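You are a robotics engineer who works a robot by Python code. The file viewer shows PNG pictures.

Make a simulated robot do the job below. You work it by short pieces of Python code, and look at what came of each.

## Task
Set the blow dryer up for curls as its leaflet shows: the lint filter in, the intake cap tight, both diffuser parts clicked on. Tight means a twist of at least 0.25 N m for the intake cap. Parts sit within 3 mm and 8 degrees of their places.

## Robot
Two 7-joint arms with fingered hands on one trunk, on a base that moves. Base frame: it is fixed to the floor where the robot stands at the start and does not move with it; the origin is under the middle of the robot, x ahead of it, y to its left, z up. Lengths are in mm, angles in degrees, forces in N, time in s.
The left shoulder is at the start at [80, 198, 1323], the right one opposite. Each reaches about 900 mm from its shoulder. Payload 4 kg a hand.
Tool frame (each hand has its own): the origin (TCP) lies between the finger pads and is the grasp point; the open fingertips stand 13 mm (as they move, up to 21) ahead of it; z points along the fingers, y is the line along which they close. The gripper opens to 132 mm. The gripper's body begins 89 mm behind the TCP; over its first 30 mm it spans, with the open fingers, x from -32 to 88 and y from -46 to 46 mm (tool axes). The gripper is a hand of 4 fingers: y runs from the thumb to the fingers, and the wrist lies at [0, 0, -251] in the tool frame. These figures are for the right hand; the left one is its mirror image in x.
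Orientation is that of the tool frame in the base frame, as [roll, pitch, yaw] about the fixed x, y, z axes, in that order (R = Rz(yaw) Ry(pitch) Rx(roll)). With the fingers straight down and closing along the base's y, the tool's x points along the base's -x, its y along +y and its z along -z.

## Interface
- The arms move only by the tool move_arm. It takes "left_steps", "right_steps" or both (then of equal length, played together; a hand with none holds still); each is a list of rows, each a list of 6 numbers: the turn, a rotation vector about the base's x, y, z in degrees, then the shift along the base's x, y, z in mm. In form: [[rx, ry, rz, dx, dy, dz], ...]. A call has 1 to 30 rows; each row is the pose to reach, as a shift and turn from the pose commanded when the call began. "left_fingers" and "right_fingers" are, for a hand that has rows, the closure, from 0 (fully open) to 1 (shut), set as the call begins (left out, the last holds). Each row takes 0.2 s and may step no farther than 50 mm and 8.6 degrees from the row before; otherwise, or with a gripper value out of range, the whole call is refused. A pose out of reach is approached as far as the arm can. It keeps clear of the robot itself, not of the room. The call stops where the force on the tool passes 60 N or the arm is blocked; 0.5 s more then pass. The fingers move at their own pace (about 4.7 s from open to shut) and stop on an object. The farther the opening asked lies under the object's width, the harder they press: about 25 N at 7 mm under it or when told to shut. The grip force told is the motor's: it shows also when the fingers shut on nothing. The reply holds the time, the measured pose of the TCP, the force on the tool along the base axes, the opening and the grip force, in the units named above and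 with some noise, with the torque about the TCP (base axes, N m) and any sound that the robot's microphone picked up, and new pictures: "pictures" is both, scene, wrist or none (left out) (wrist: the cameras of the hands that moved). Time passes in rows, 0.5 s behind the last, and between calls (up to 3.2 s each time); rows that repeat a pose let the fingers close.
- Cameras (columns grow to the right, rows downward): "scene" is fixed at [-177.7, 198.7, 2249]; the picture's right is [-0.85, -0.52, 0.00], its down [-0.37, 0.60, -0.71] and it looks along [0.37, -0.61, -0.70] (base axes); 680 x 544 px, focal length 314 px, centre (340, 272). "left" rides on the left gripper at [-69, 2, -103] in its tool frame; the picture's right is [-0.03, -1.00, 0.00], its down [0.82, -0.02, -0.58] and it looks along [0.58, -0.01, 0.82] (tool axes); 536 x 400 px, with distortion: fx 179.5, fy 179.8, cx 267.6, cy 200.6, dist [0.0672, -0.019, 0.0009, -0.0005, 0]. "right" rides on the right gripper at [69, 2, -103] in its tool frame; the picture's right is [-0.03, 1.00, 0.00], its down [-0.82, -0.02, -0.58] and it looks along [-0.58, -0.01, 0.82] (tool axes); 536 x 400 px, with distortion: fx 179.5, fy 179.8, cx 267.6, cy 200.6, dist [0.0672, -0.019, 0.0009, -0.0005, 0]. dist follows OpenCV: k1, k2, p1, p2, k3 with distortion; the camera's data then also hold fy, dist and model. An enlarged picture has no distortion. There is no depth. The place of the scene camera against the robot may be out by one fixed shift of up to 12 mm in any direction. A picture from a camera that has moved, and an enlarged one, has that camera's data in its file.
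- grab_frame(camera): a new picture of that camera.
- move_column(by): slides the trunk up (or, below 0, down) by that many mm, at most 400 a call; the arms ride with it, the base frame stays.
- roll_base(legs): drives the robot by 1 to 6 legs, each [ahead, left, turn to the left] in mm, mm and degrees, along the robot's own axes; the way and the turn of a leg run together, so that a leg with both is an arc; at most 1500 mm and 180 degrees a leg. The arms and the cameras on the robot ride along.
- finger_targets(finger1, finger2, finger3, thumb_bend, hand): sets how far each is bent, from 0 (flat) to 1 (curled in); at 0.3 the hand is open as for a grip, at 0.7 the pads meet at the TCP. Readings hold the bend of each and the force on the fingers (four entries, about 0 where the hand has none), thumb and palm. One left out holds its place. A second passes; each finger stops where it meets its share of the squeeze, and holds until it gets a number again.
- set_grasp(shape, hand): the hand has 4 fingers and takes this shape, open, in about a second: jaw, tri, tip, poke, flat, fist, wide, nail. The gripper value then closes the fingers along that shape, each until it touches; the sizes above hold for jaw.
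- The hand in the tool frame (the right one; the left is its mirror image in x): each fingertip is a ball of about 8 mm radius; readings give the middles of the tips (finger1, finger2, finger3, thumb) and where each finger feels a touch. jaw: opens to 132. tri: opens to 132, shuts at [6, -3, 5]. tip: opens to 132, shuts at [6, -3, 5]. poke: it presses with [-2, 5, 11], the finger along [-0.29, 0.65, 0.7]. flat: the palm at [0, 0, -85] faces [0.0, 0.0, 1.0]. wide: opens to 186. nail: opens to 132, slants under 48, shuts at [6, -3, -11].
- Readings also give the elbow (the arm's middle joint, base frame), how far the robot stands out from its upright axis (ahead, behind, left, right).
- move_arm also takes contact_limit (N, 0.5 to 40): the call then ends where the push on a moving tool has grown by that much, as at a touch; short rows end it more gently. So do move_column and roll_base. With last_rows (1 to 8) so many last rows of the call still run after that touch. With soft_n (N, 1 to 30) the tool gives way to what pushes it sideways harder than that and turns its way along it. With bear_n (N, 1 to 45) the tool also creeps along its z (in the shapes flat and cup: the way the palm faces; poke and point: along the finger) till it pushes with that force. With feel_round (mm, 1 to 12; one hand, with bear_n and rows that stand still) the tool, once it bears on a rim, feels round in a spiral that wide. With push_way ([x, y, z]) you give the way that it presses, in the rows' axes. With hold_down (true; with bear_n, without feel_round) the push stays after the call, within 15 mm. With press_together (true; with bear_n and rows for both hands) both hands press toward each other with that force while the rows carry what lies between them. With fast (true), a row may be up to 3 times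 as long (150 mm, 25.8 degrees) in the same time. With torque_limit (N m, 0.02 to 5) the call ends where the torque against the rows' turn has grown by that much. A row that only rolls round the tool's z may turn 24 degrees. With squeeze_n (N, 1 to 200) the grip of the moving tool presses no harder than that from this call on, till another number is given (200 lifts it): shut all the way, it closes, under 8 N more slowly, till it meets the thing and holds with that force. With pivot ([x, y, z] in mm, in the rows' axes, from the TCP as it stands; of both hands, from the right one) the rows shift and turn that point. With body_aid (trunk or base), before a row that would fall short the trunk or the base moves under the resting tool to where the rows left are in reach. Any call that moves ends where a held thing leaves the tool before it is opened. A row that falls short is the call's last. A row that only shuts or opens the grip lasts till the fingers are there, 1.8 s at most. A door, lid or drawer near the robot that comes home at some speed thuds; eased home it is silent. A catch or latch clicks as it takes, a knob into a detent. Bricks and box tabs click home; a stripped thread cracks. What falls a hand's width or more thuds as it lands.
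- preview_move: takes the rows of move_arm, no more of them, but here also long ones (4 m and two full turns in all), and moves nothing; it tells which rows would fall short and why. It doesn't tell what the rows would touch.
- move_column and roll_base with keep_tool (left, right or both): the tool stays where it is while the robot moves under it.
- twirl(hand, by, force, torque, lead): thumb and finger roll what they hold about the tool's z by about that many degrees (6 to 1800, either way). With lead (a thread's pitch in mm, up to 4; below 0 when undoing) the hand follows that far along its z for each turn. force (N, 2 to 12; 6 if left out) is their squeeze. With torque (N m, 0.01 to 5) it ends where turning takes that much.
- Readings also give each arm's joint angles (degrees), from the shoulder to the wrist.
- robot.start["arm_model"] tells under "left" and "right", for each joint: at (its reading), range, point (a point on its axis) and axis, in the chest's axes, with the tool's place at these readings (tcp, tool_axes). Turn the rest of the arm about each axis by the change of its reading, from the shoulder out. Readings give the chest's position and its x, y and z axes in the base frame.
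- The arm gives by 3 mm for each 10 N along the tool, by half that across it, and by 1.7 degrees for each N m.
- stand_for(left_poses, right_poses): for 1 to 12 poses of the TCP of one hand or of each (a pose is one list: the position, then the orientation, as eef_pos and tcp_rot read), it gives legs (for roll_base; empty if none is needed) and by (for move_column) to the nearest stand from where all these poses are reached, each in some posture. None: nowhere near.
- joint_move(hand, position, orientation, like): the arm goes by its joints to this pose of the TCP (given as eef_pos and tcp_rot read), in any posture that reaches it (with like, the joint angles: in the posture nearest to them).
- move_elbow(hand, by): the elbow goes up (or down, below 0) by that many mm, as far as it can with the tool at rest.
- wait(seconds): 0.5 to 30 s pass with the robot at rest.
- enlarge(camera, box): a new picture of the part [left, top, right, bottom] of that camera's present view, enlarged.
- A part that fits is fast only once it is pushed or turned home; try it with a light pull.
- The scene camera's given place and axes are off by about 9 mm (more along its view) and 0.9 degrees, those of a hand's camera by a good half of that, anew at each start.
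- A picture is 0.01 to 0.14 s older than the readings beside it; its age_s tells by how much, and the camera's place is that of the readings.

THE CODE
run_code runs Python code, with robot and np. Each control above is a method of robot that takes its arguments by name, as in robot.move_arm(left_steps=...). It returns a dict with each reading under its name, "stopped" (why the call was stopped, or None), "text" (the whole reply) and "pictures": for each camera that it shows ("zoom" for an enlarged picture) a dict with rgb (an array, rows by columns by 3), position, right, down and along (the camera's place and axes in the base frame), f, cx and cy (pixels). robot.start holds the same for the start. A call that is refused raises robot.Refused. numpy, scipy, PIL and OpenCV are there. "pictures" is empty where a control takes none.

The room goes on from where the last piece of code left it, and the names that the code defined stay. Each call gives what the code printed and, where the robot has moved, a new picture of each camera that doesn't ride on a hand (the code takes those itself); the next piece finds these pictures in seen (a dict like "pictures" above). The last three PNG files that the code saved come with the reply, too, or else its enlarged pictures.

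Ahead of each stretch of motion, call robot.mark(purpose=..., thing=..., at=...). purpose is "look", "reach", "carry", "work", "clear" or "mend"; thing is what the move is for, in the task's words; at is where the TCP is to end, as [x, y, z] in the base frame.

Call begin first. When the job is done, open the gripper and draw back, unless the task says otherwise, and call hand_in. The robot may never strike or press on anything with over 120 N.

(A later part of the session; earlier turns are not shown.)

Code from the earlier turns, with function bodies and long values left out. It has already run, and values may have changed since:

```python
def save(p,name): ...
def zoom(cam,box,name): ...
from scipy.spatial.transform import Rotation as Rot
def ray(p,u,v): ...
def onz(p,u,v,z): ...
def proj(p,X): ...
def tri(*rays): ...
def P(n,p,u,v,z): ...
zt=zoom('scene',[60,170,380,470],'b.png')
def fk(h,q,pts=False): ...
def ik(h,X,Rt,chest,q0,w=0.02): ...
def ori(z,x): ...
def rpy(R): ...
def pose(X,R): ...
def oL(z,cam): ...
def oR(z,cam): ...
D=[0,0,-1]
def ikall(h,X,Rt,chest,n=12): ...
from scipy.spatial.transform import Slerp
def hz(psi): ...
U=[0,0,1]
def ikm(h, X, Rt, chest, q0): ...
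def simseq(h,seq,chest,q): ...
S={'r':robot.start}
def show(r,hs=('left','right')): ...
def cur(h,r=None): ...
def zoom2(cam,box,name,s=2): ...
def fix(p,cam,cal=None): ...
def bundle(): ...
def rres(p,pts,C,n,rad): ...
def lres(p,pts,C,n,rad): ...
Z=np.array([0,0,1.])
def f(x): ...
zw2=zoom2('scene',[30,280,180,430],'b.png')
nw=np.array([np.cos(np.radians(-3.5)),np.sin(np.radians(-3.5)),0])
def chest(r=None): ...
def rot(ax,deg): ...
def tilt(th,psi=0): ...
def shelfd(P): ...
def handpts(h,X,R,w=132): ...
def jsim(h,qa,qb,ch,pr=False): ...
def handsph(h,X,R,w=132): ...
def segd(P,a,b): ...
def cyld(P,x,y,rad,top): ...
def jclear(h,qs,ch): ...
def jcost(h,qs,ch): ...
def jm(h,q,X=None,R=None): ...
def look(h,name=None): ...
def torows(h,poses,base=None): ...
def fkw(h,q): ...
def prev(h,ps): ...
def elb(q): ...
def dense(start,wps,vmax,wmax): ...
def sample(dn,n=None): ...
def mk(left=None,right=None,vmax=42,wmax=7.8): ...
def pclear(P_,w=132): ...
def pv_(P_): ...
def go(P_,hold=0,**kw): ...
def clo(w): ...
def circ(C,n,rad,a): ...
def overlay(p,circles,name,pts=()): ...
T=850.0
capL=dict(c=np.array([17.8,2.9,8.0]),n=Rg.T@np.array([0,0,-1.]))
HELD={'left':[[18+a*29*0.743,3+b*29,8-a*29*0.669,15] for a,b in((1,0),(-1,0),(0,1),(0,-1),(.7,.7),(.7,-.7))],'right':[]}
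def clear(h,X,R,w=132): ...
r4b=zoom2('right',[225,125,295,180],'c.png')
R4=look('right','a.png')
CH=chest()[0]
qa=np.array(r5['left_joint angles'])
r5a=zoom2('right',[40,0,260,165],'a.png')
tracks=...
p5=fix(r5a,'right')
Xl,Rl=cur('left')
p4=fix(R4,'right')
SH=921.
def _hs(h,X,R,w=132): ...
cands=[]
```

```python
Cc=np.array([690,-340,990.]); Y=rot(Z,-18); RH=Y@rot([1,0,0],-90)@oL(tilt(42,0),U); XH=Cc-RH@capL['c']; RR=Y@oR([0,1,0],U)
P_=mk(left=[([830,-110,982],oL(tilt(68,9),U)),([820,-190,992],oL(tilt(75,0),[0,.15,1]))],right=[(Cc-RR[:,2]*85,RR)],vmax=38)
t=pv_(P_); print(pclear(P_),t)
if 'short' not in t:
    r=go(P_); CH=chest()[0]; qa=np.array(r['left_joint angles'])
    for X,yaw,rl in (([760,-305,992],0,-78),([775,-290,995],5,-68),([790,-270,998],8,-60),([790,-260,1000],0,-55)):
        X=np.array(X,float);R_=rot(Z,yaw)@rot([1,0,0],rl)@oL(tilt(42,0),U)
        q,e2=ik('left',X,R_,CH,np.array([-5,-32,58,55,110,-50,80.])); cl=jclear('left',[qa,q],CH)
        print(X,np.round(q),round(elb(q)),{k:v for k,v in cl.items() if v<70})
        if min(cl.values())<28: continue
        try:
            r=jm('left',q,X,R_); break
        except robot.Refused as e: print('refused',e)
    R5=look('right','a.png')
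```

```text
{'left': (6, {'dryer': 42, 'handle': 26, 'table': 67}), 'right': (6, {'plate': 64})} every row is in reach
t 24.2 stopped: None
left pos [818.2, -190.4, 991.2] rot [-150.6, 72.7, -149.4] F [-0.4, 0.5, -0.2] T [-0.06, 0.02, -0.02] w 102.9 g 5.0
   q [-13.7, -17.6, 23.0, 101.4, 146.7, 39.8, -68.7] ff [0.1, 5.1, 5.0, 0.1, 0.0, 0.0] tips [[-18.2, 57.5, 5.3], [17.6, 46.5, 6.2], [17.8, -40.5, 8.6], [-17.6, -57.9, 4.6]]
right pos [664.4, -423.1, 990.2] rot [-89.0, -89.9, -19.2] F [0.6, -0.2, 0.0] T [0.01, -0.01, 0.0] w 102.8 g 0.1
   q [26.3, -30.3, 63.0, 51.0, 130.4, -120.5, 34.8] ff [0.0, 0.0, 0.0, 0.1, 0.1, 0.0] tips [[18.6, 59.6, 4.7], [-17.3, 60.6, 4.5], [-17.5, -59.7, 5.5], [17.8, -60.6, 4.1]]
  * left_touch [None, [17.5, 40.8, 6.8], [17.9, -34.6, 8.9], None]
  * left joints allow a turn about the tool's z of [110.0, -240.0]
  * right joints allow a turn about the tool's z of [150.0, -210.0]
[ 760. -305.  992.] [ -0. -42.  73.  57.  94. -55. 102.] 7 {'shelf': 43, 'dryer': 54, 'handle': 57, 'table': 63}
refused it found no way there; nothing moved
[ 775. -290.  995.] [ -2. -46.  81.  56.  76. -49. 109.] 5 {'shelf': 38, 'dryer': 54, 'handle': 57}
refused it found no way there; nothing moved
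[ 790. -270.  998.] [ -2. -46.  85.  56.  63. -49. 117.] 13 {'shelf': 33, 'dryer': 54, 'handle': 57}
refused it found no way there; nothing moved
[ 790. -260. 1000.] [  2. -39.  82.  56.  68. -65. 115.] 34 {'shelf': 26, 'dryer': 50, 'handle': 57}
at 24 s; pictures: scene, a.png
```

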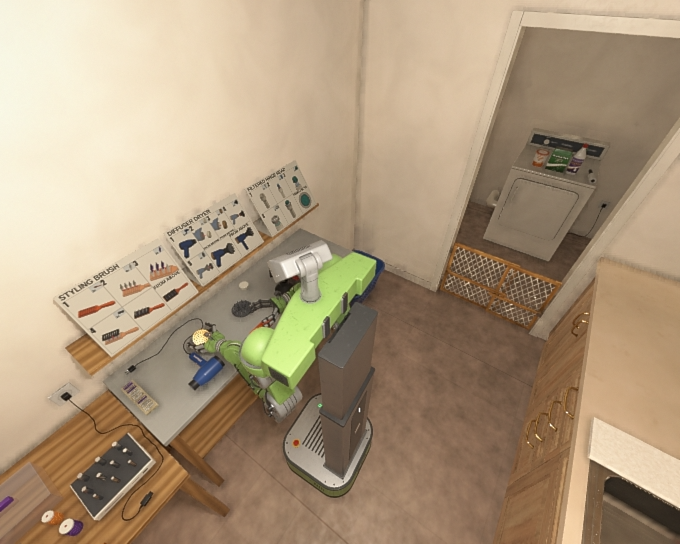

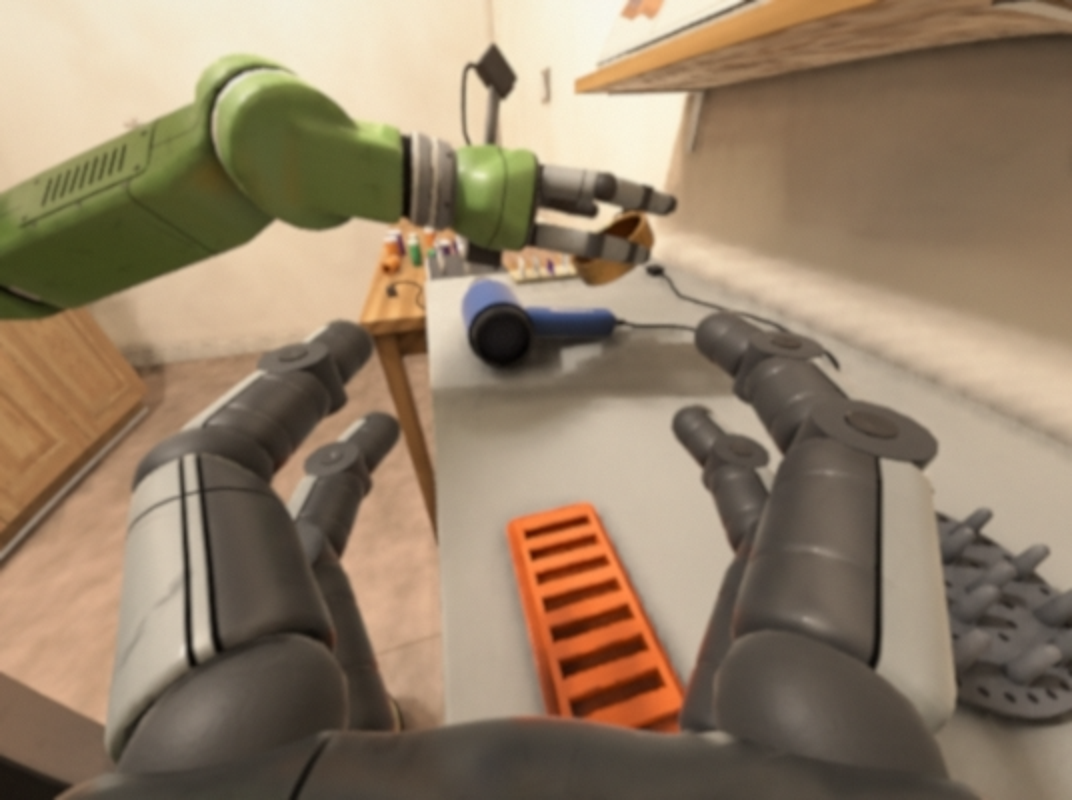

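```python
r6=S['r']; r6a=zoom2('right',[215,125,325,205],'b.png')
def fkc(h,q):
    # model pose, corrected to match the present reading
    X0,R0_=fkw(h,np.array(S['r'][h+'_joint angles'])); Xm,Rm=cur(h); X,R=fkw(h,q); return X+Xm-X0,Rm@R0_.T@R
tail=[([716,-67,975],oL(D,[0,-1,0])),([716,-67,890],oL(D,[0,-1,0]))]
opts=[]
for dq in ([0,0,0,-12,0,-70,25],[0,-4,0,-14,0,-70,50],[0,0,0,-20,0,-70,25],[0,0,0,0,0,-70,25]):
    q1=qa+np.array(dq)
    ps=[fkc('left',qa+(q1-qa)*s_) for s_ in np.linspace(0,1,10)[1:]]
    ps2=sample(dense(ps[-1],[(XH,RH)],42,7.8))
    print(dq,ps[-1][0],np.round(ps[-1][1][:,2],2),pclear({'left':ps+ps2}),prev('left',ps+ps2[1::2]+[(XH,RH)]+tail)); opts.append(ps+ps2)
```

```text
[0, 0, 0, -12, 0, -70, 25] [ 775.4 -311.7 1093.9] [ 0.8 -0.5  0.4] {'left': (25, {'shelf': 61, 'dryer': 52, 'table': 61})} every row is in reach
[0, -4, 0, -14, 0, -70, 50] [ 759.9 -308.1 1039.3] [ 0.8 -0.5  0.3] {'left': (22, {'dryer': 52, 'handle': 62, 'table': 61})} every row is in reach
[0, 0, 0, -20, 0, -70, 25] [ 782.8 -313.5 1019.9] [ 0.8 -0.5  0.3] {'left': (24, {'dryer': 52, 'handle': 63, 'table': 50})} every row is in reach
[0, 0, 0, 0, 0, -70, 25] [ 745.7 -304.7 1201.1] [ 0.7 -0.5  0.6] {'left': (26, {'shelf': 48, 'dryer': 52, 'table': 61})} every row is in reach
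at 24 s; pictures: scene, b.png
```

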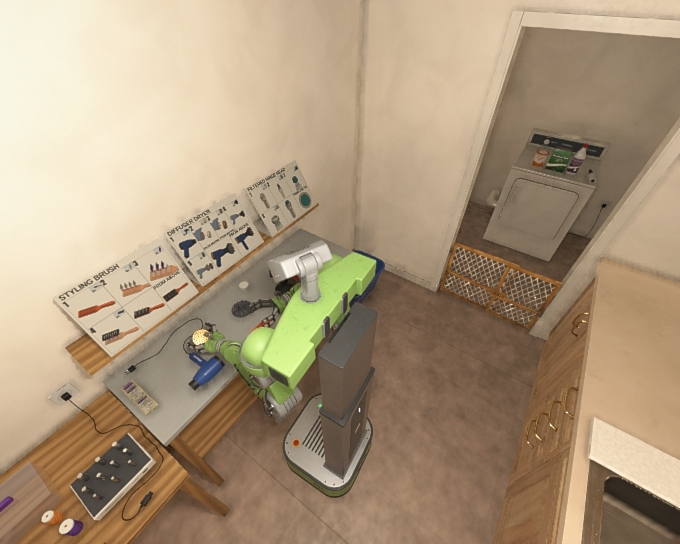

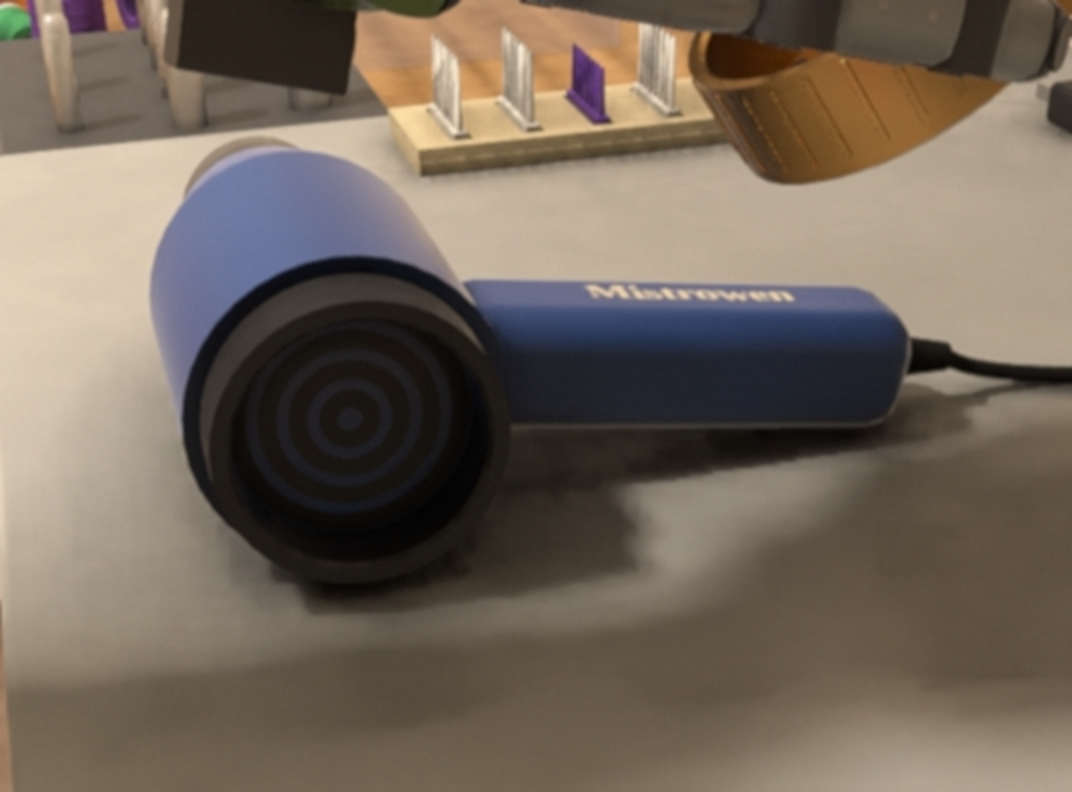

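```python
def steps(h,ps):
    ps=[cur(h)]+ps
    return max(np.linalg.norm(b[0]-a[0]) for a,b in zip(ps[:-1],ps[1:])),max(np.degrees(Rot.from_matrix(b[1]@a[1].T).magnitude()) for a,b in zip(ps[:-1],ps[1:]))
def sph(h,X,R,w=None,held=True):
    P,rad=_hs(h,X,R,w or S['r'][h+'_gripper_width'])
    if held and HELD[h]:
        E=np.array(HELD[h],float); P=np.vstack([P,X+E[:,:3]@R.T]); rad=np.r_[rad,E[:,3]]
    return P,rad
def gap(P_,held=True,wl=None,wr=None):
    n=len(list(P_.values())[0]); out=[]
    for i in range(n):
        A,ra=sph('left',*(P_['left'][i] if 'left' in P_ else cur('left')),wl,held); B,rb=sph('right',*(P_['right'][i] if 'right' in P_ else cur('right')),wr,held)
        out.append(round((np.linalg.norm(A[:,None]-B[None],axis=2)-ra[:,None]-rb[None]).min()))
    return out
q1=qa+np.array([0,-4,0,-14,0,-70,50])
ps=[fkc('left',qa+(q1-qa)*s_) for s_ in np.linspace(0,1,10)[1:]]
P_={'left':sample(dense(cur('left'),ps+[(XH,RH)],38,7.5))}
t=prev('left',P_['left']+tail); print(len(P_['left']),steps('left',P_['left']),gap(P_),t)
if 'short' not in t and min(gap(P_))>25:
    r=go(P_); r7=r; R6=look('right','a.png'); L6=look('left','b.png')
```

```text
20 (np.float64(29.6887704287138), np.float64(7.4061828173627395)) [157, 155, 140, 121, 101, 82, 67, 65, 66, 62, 61, 64, 67, 64, 62, 62, 62, 64, 64, 64] every row is in reach
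t 28.6 stopped: None
left pos [704.5, -324.8, 994.0] rot [-90.0, 0.0, -155.7] F [-0.4, -0.2, -1.2] T [-0.02, 0.01, 0.0] w 102.9 g 4.9
   q [4.0, -27.9, 49.8, 67.3, 114.2, -83.2, 113.0] ff [0.0, 5.1, 4.9, 0.0, 0.1, 0.1] tips [[-18.2, 57.5, 5.3], [17.6, 46.5, 6.2], [17.8, -40.5, 8.6], [-17.6, -57.9, 4.6]]
  * left_touch [None, [17.8, 40.8, 6.9], [17.6, -34.3, 8.5], None]
  * left joints allow a turn about the tool's z of [290.0, -70.0]
at 29 s; pictures: scene, a.png, b.png
```

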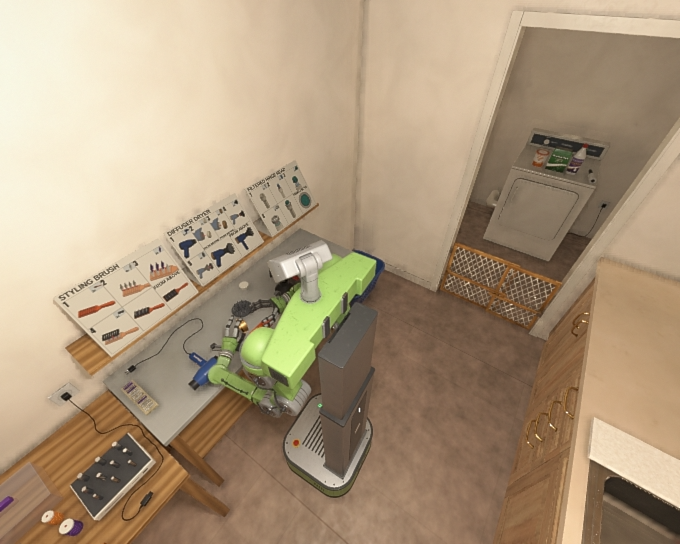

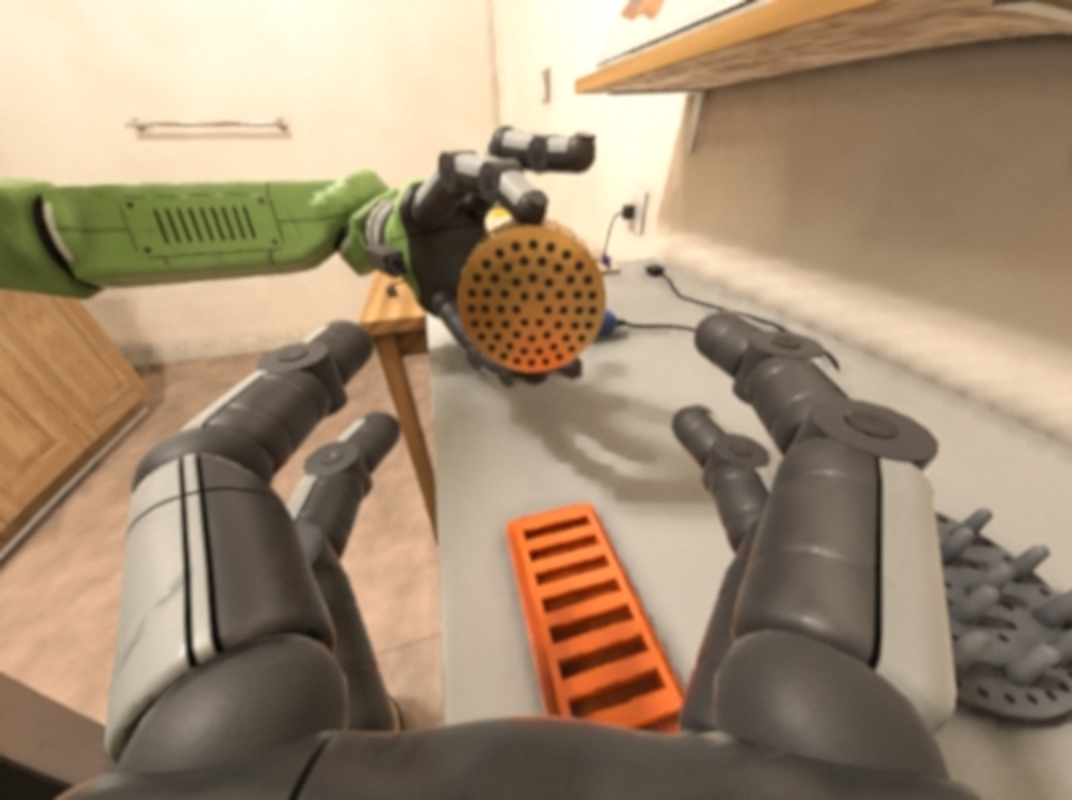

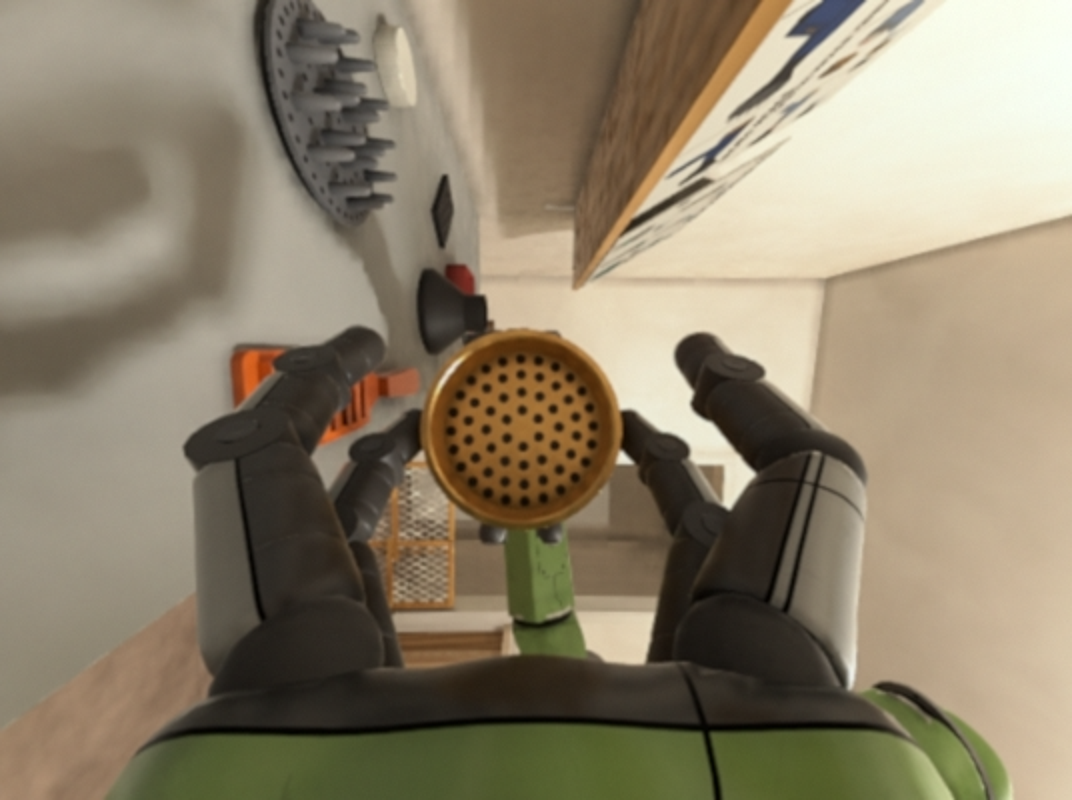

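```python
r7a=zoom2('right',[200,100,330,200],None); l7a=zoom2('left',[90,0,250,120],'b.png'); l7b=zoom2('left',[185,155,345,275],None)
Xl,Rl=cur('left'); Xr,Rr=cur('right'); n_=Rl@capL['n']; Cp=Xl+Rl@capL['c']; print(Cp,Rr.T@(Cp-Xr),np.round(Rr.T@n_,3).tolist())
overlay(fix(r7a,'right'),[(Cp+n_*11,n_,38)],'a.png',[Cp+n_*11])
overlay(fix(l7b,'left'),[(Cp-n_*12,n_,38)],'c.png',[Cp+n_*8]+[Xr+Rr@np.array(t) for t in r['right_fingertips']])
```

```text
[ 691.6 -339.4  991.1] [ 0.7 -0.6 87.8] [-0.001, 0.01, -1.0]
at 29 s; pictures: b.png, a.png, c.png
```

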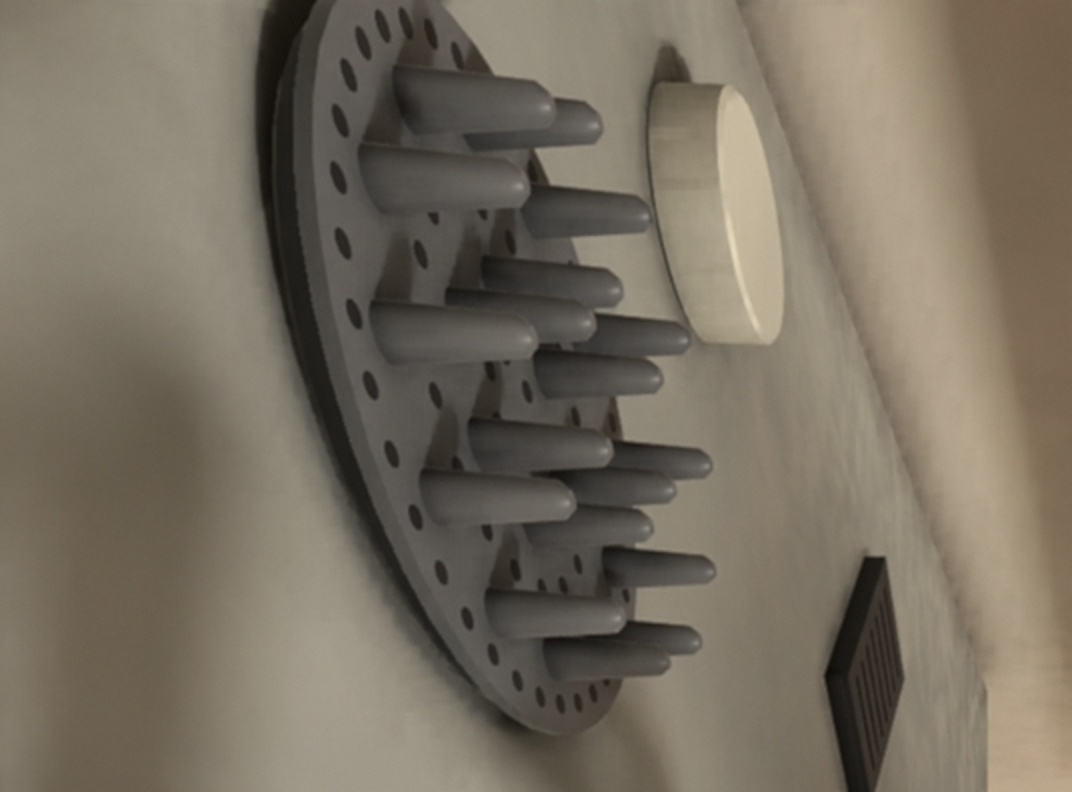

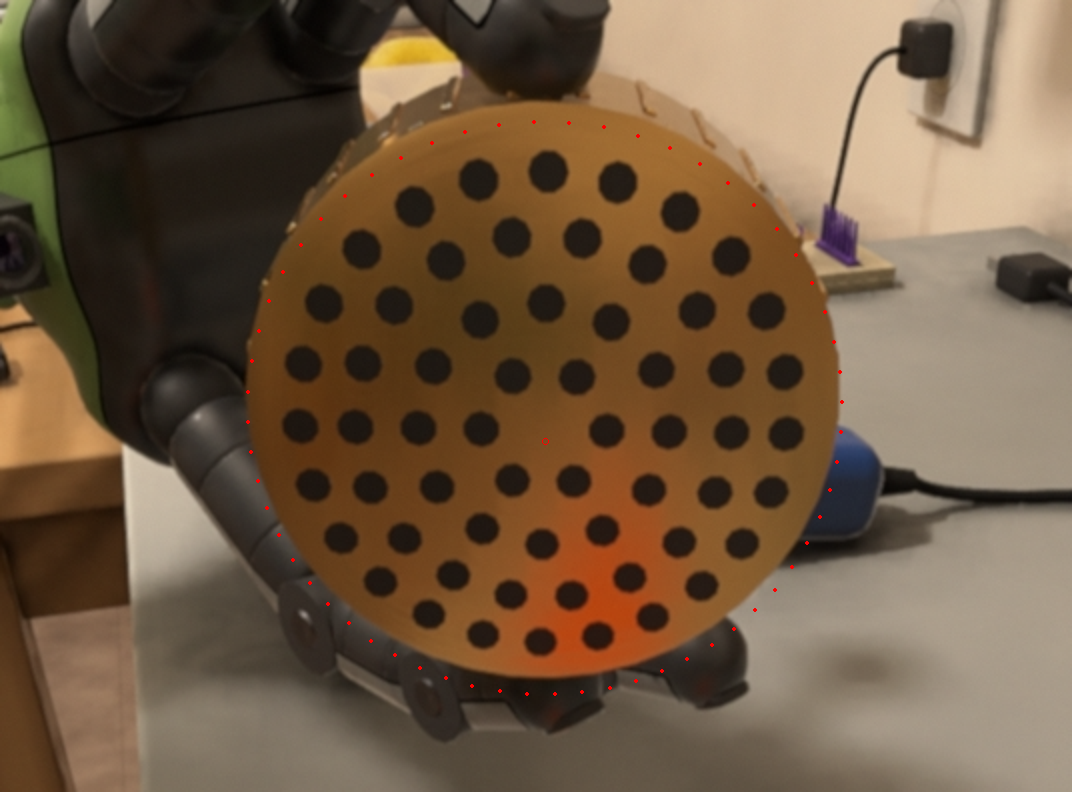

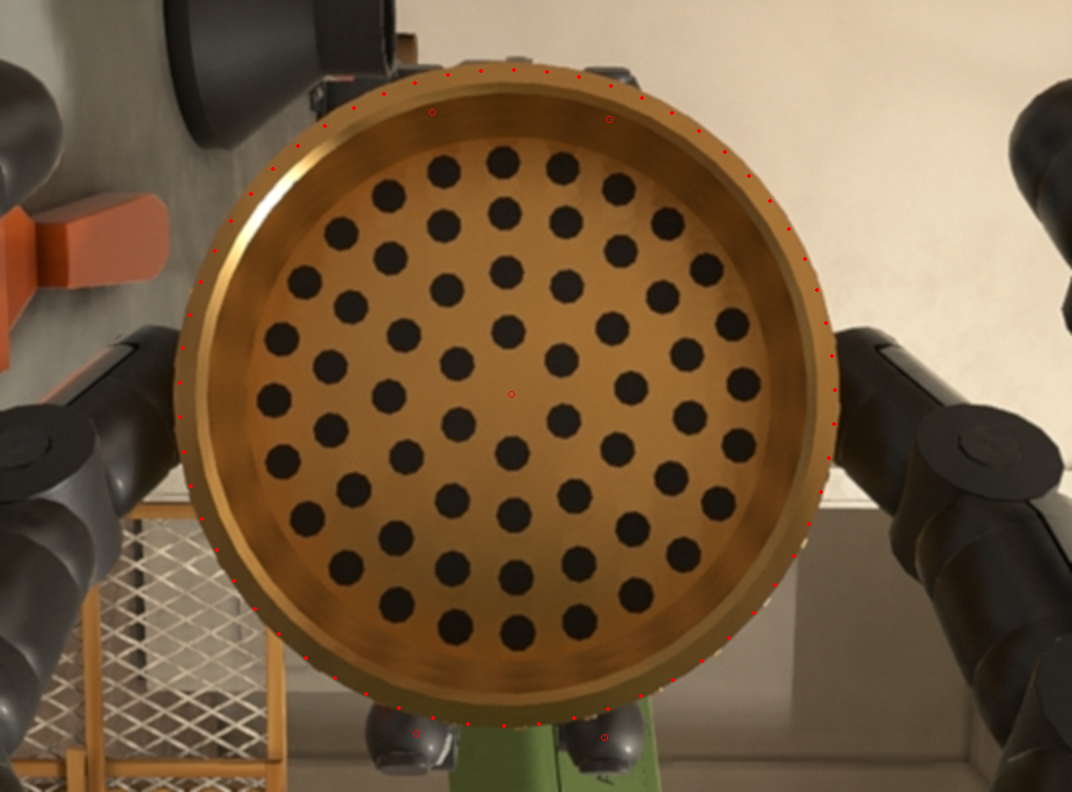

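```python
Rt=oR(-n_,U); Xt=Cp+n_*8+[0,0,0.8]
P_=mk(right=[(Xt,Rt)],vmax=25)
print(pv_(P_),gap(P_,False,wr=84))
robot.mark(purpose='reach',thing='intake cap',at=Xt.tolist())
r=go(P_,right_fingers=clo(84))
Xr,Rr=cur('right'); print(Rr.T@(Cp-Xr))
if not r['stopped'] and np.linalg.norm(Xr-Xt)<3.5:
    r=show(robot.move_arm(right_steps=[[0]*6],right_fingers=clo(48)))
R6=look('right','a.png'); L6=look('left','b.png')
```

```text
every row is in reach [78, 64, 51, 42, 37]
t 30.0 stopped: None
right pos [688.2, -344.9, 991.6] rot [11.0, -89.8, -118.3] F [-0.2, -0.2, -0.9] T [0.02, 0.0, -0.01] w 82.7 g 0.1
   q [12.3, -29.5, 60.9, 53.0, 122.5, -101.7, 25.8] ff [0.1, 0.0, 0.0, 0.0, 0.0, 0.0] tips [[18.2, 50.2, 5.8], [-18.2, 49.3, 6.5], [-17.8, -49.8, 5.9], [17.8, -50.1, 4.7]]
  * left_touch [None, [17.9, 41.0, 6.6], [17.4, -33.9, 9.2], None]
  * right joints allow a turn about the tool's z of [160.0, -210.0]
[-0.5  1.6  6.2]
t 31.3 stopped: None
left pos [704.3, -325.0, 993.9] rot [-89.9, 0.1, -155.8] F [-0.8, -0.7, -1.7] T [0.01, 0.0, -0.02] w 102.9 g 5.4
   q [3.9, -28.0, 49.8, 67.3, 114.1, -83.2, 112.9] ff [0.1, 5.1, 4.6, 0.1, 0.0, 0.1] tips [[-18.2, 57.5, 5.3], [18.3, 47.0, 7.2], [17.8, -40.5, 8.6], [-17.6, -57.9, 4.6]]
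right pos [688.3, -344.9, 991.8] rot [16.1, -89.6, -123.8] F [0.6, 0.8, -0.2] T [0.01, 0.01, 0.0] w 59.9 g 25.0
   q [12.3, -29.5, 60.9, 53.1, 122.5, -101.6, 25.8] ff [22.0, 22.9, 21.3, 0.0, 21.9, 0.0] tips [[18.8, 39.6, 5.5], [-17.9, 39.1, 4.6], [-16.9, -37.8, 4.7], [18.4, -36.9, 4.9]]
  * left_mean force [-0.74, -0.41, -0.26]
  * left_touch [None, [17.4, 41.8, 7.1], [18.0, -33.5, 9.2], None]
  * right_mean force [0.49, 0.37, 0.09]
  * right_touch [[15.7, 34.9, 4.6], [-16.3, 35.1, 4.7], [-17.6, -33.4, 4.8], [16.8, -33.3, 4.6]]
  * right joints allow a turn about the tool's z of [160.0, -210.0]
at 31 s; pictures: scene, a.png, b.png
```

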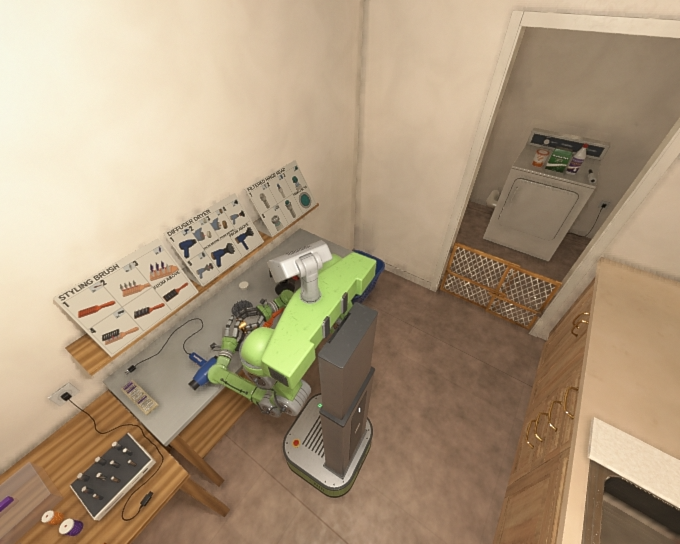

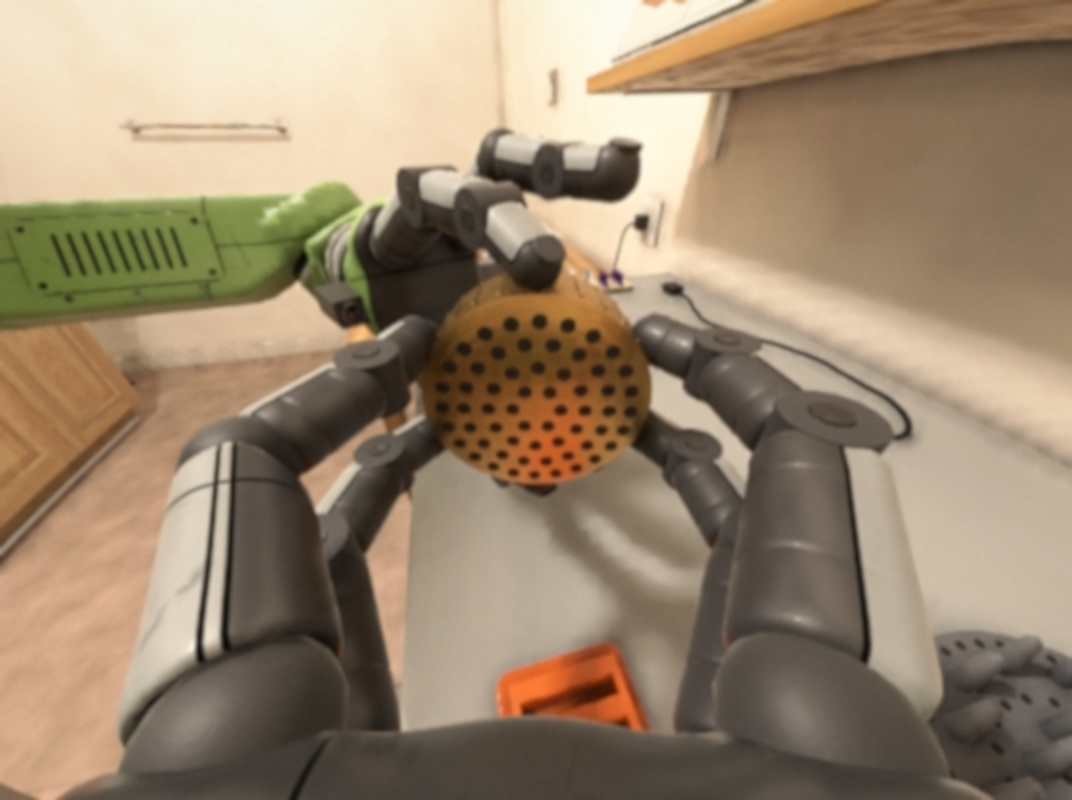

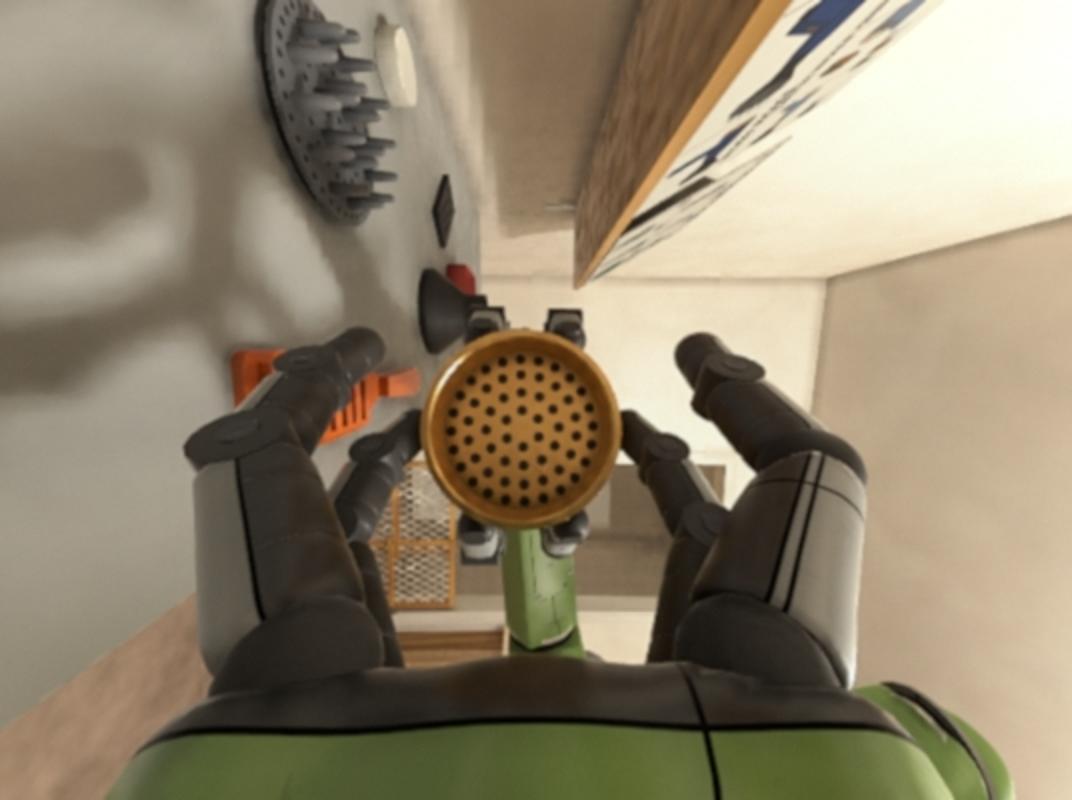

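```python
r8=r; r8a=zoom2('right',[190,130,345,250],None); l8b=zoom2('left',[175,145,355,285],None)
HELD['left']=[]; HELD['right']=[[28*np.cos(a),28*np.sin(a),7,13] for a in np.arange(0,6.28,.785)]
nd=np.array([np.sin(np.radians(3.8)),np.cos(np.radians(3.8)),0]); RD=oL(D,-nd)
Xl,Rl=cur('left'); Xr,Rr=cur('right')
K=np.array([785,-320,T+19.]); RK=oR(D,hz(60))
mid=Slerp([0,1],Rot.from_matrix([Rl,RD]))
P_=mk(left=[(Xl-n_*55,mid(0.08).as_matrix()),([722,-150,1000],mid(0.55).as_matrix()),([716,-68,972],RD)],right=[(Xr+[0,-12,0],Rr),([745,-345,965],oR(tilt(42,68),U)),(K+[0,0,10],RK)])
t=pv_(P_); print(pclear(P_),gap(P_),t)
if 'short' not in t:
    robot.mark(purpose='clear',thing='intake cap',at=Xl.tolist())
    r=show(robot.move_arm(left_steps=[[0]*6],left_fingers=clo(106)),('left',))
```

```text
{'left': (20, {'dryer': 4, 'handle': 30, 'table': 62}), 'right': (20, {'shelf': 68, 'plate': 58, 'table': 9})} [22, 42, 58, 69, 81, 91, 99, 106, 112, 120, 128, 136, 145, 155, 151, 140, 134, 134, 130, 124] every row is in reach
t 32.8 stopped: None
left pos [704.4, -324.8, 994.1] rot [-90.1, 0.1, -155.7] F [0.8, 0.4, -0.7] T [0.02, -0.01, -0.01] w 105.7 g 0.0
   q [4.0, -28.0, 49.8, 67.3, 114.2, -83.2, 112.9] ff [0.0, 0.1, 0.0, 0.1, 0.0, 0.0] tips [[-17.9, 61.0, 6.9], [17.9, 59.8, 4.6], [18.6, -59.5, 4.6], [-18.3, -62.9, 5.6]]
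  * left_mean force [-0.43, -0.12, -0.12]
  * right_mean force [0.4, 0.22, 0.21]
  * right_touch [[17.0, 35.0, 4.5], [-17.1, 34.6, 4.7], [-17.2, -33.6, 4.9], [15.3, -32.5, 4.8]]
  * left joints allow a turn about the tool's z of [290.0, -70.0]
at 33 s; pictures: scene, 132_zoom.png, 133_zoom.png
```

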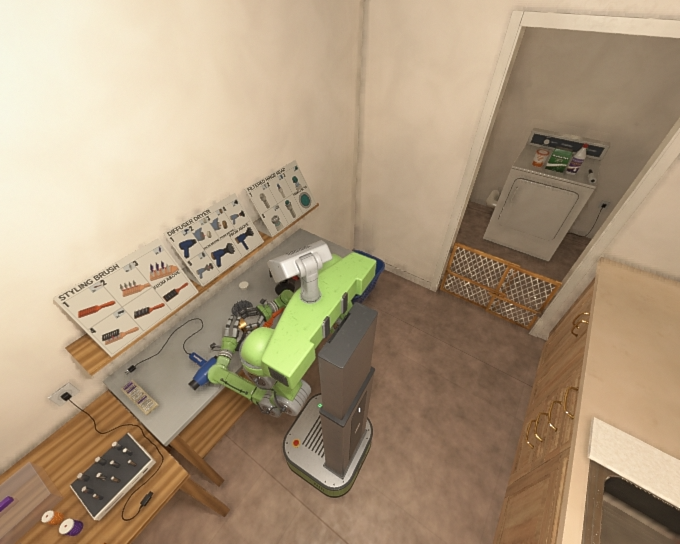

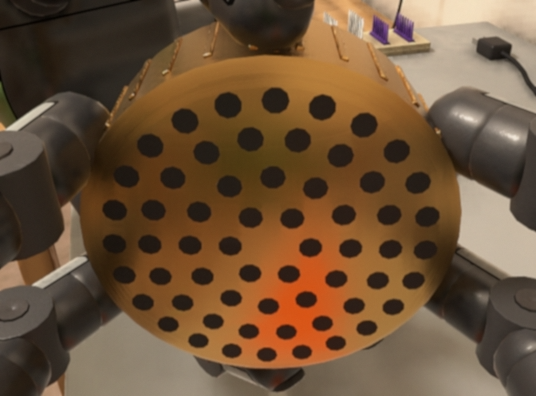

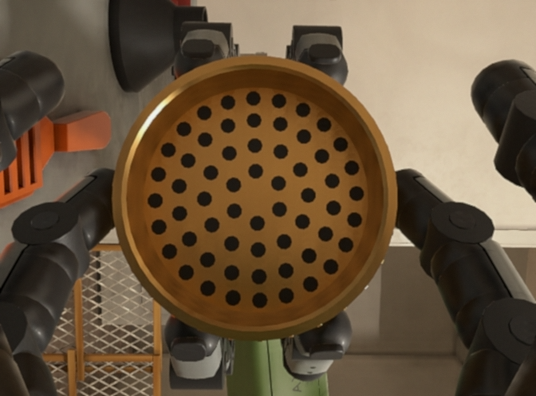

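```python
P_=mk(left=[(Xl-n_*45+[0,0,4],mid(0.08).as_matrix()),([720,-190,1030],mid(0.5).as_matrix()),([716,-68,968],RD)],right=[(Xr+[0,-12,0],Rr),([745,-345,965],oR(tilt(42,68),U)),(K+[0,0,7],RK)])
t=pv_(P_); pc_=pclear(P_); print(pc_,gap(P_),t)
if 'short' not in t and pc_['left'][1]['dryer']>24:
    robot.mark(purpose='carry',thing='intake cap',at=K.tolist())
    r=go(P_); r9=r; R7=look('right','b.png'); L7=look('left','a.png')
```

```text
{'left': (20, {'dryer': 27, 'handle': 54, 'table': 62}), 'right': (20, {'shelf': 68, 'plate': 58, 'table': 6})} [22, 38, 51, 62, 72, 82, 91, 100, 105, 109, 116, 124, 132, 142, 140, 133, 130, 133, 127, 124] every row is in reach
t 38.0 stopped: None
left pos [715.5, -66.3, 967.0] rot [-179.6, -0.2, 86.6] F [0.3, 0.1, -0.5] T [-0.01, 0.02, 0.0] w 106.0 g 0.0
   q [6.3, -7.8, 74.6, 47.8, 64.4, -153.4, 54.5] ff [0.0, 0.0, 0.0, 0.1, 0.0, 0.0] tips [[-17.9, 61.0, 6.9], [17.4, 60.5, 4.8], [18.6, -59.5, 4.6], [-17.8, -60.8, 4.4]]
right pos [785.6, -321.1, 874.5] rot [-179.9, 0.1, 60.2] F [0.1, 0.4, -0.5] T [0.04, -0.02, 0.01] w 59.8 g 24.9
   q [-20.7, 20.8, 52.5, 18.6, 36.6, -112.1, 87.5] ff [22.1, 23.0, 22.1, 0.1, 22.5, 0.1] tips [[18.8, 39.6, 5.5], [-17.9, 39.1, 4.6], [-16.9, -37.8, 4.7], [18.4, -36.9, 4.9]]
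  * right_touch [[15.8, 35.5, 5.2], [-17.0, 35.5, 5.7], [-16.8, -33.2, 4.8], [15.9, -32.5, 5.1]]
  * left joints allow a turn about the tool's z of [230.0, -130.0]
  * right joints allow a turn about the tool's z of [90.0, -270.0]
at 38 s; pictures: scene, b.png, a.png
```

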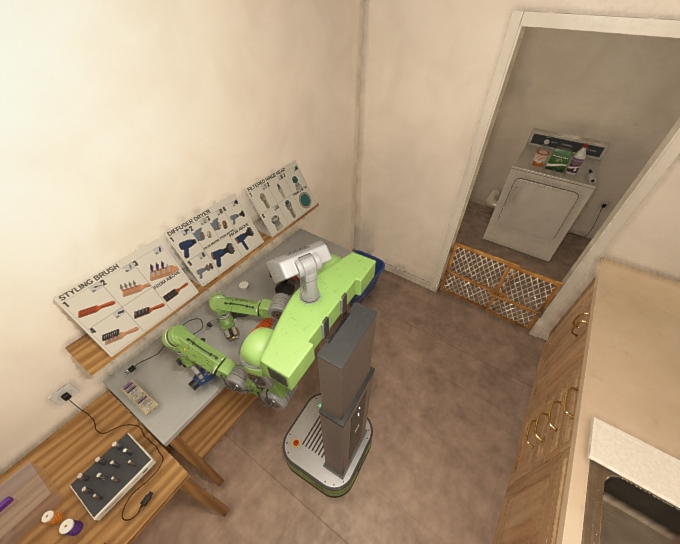

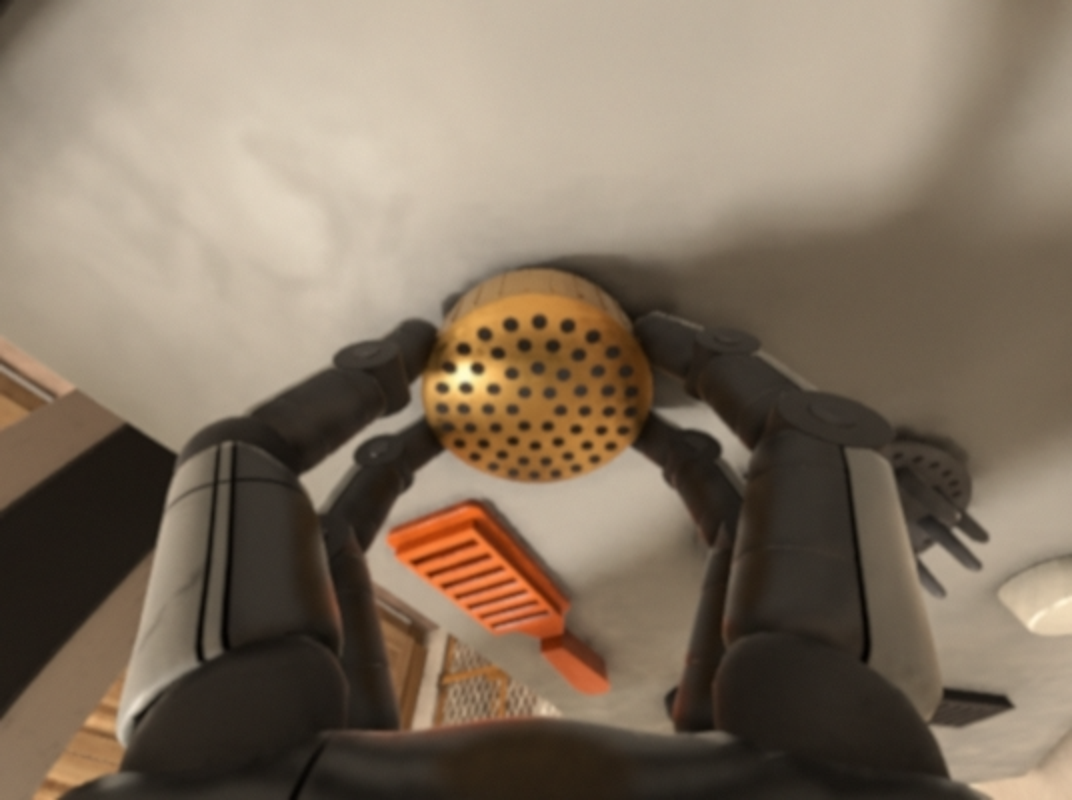

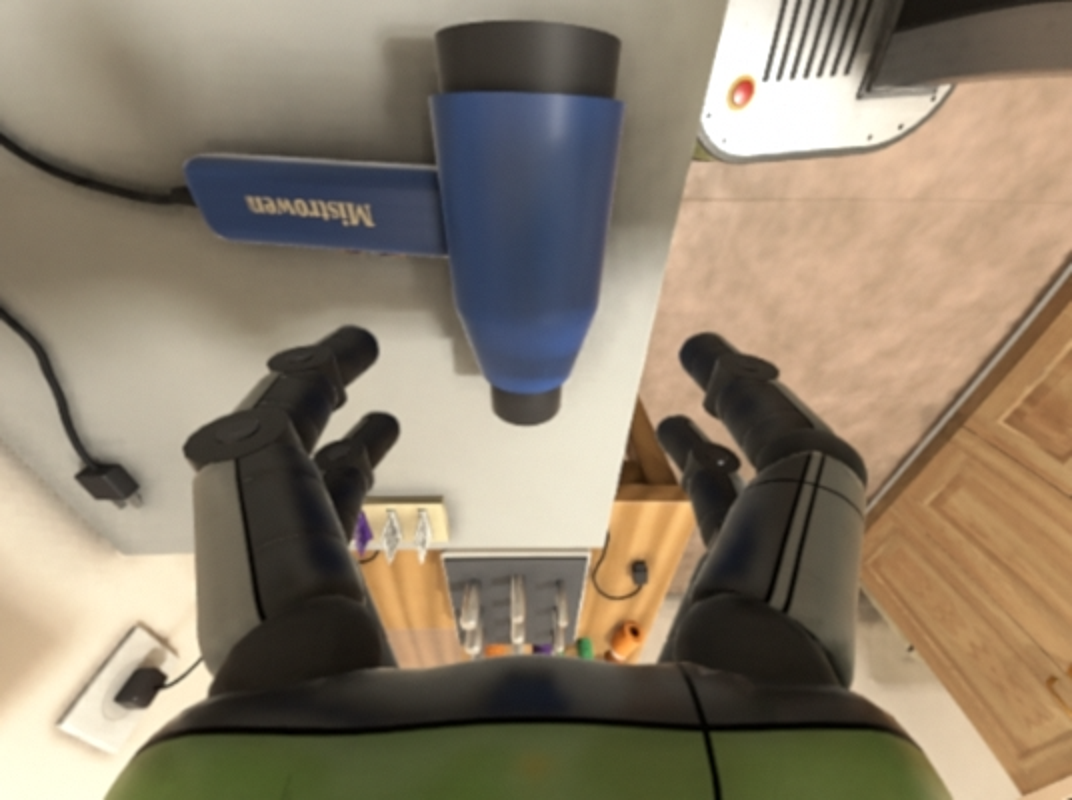

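```python
l9a=zoom2('left',[160,0,360,150],'a.png'); l9b=zoom2('left',[175,105,335,225],'b.png')
r9a=zoom2('right',[190,125,345,250],'c.png')
```

```text
at 38 s; pictures: a.png, b.png, c.png
```

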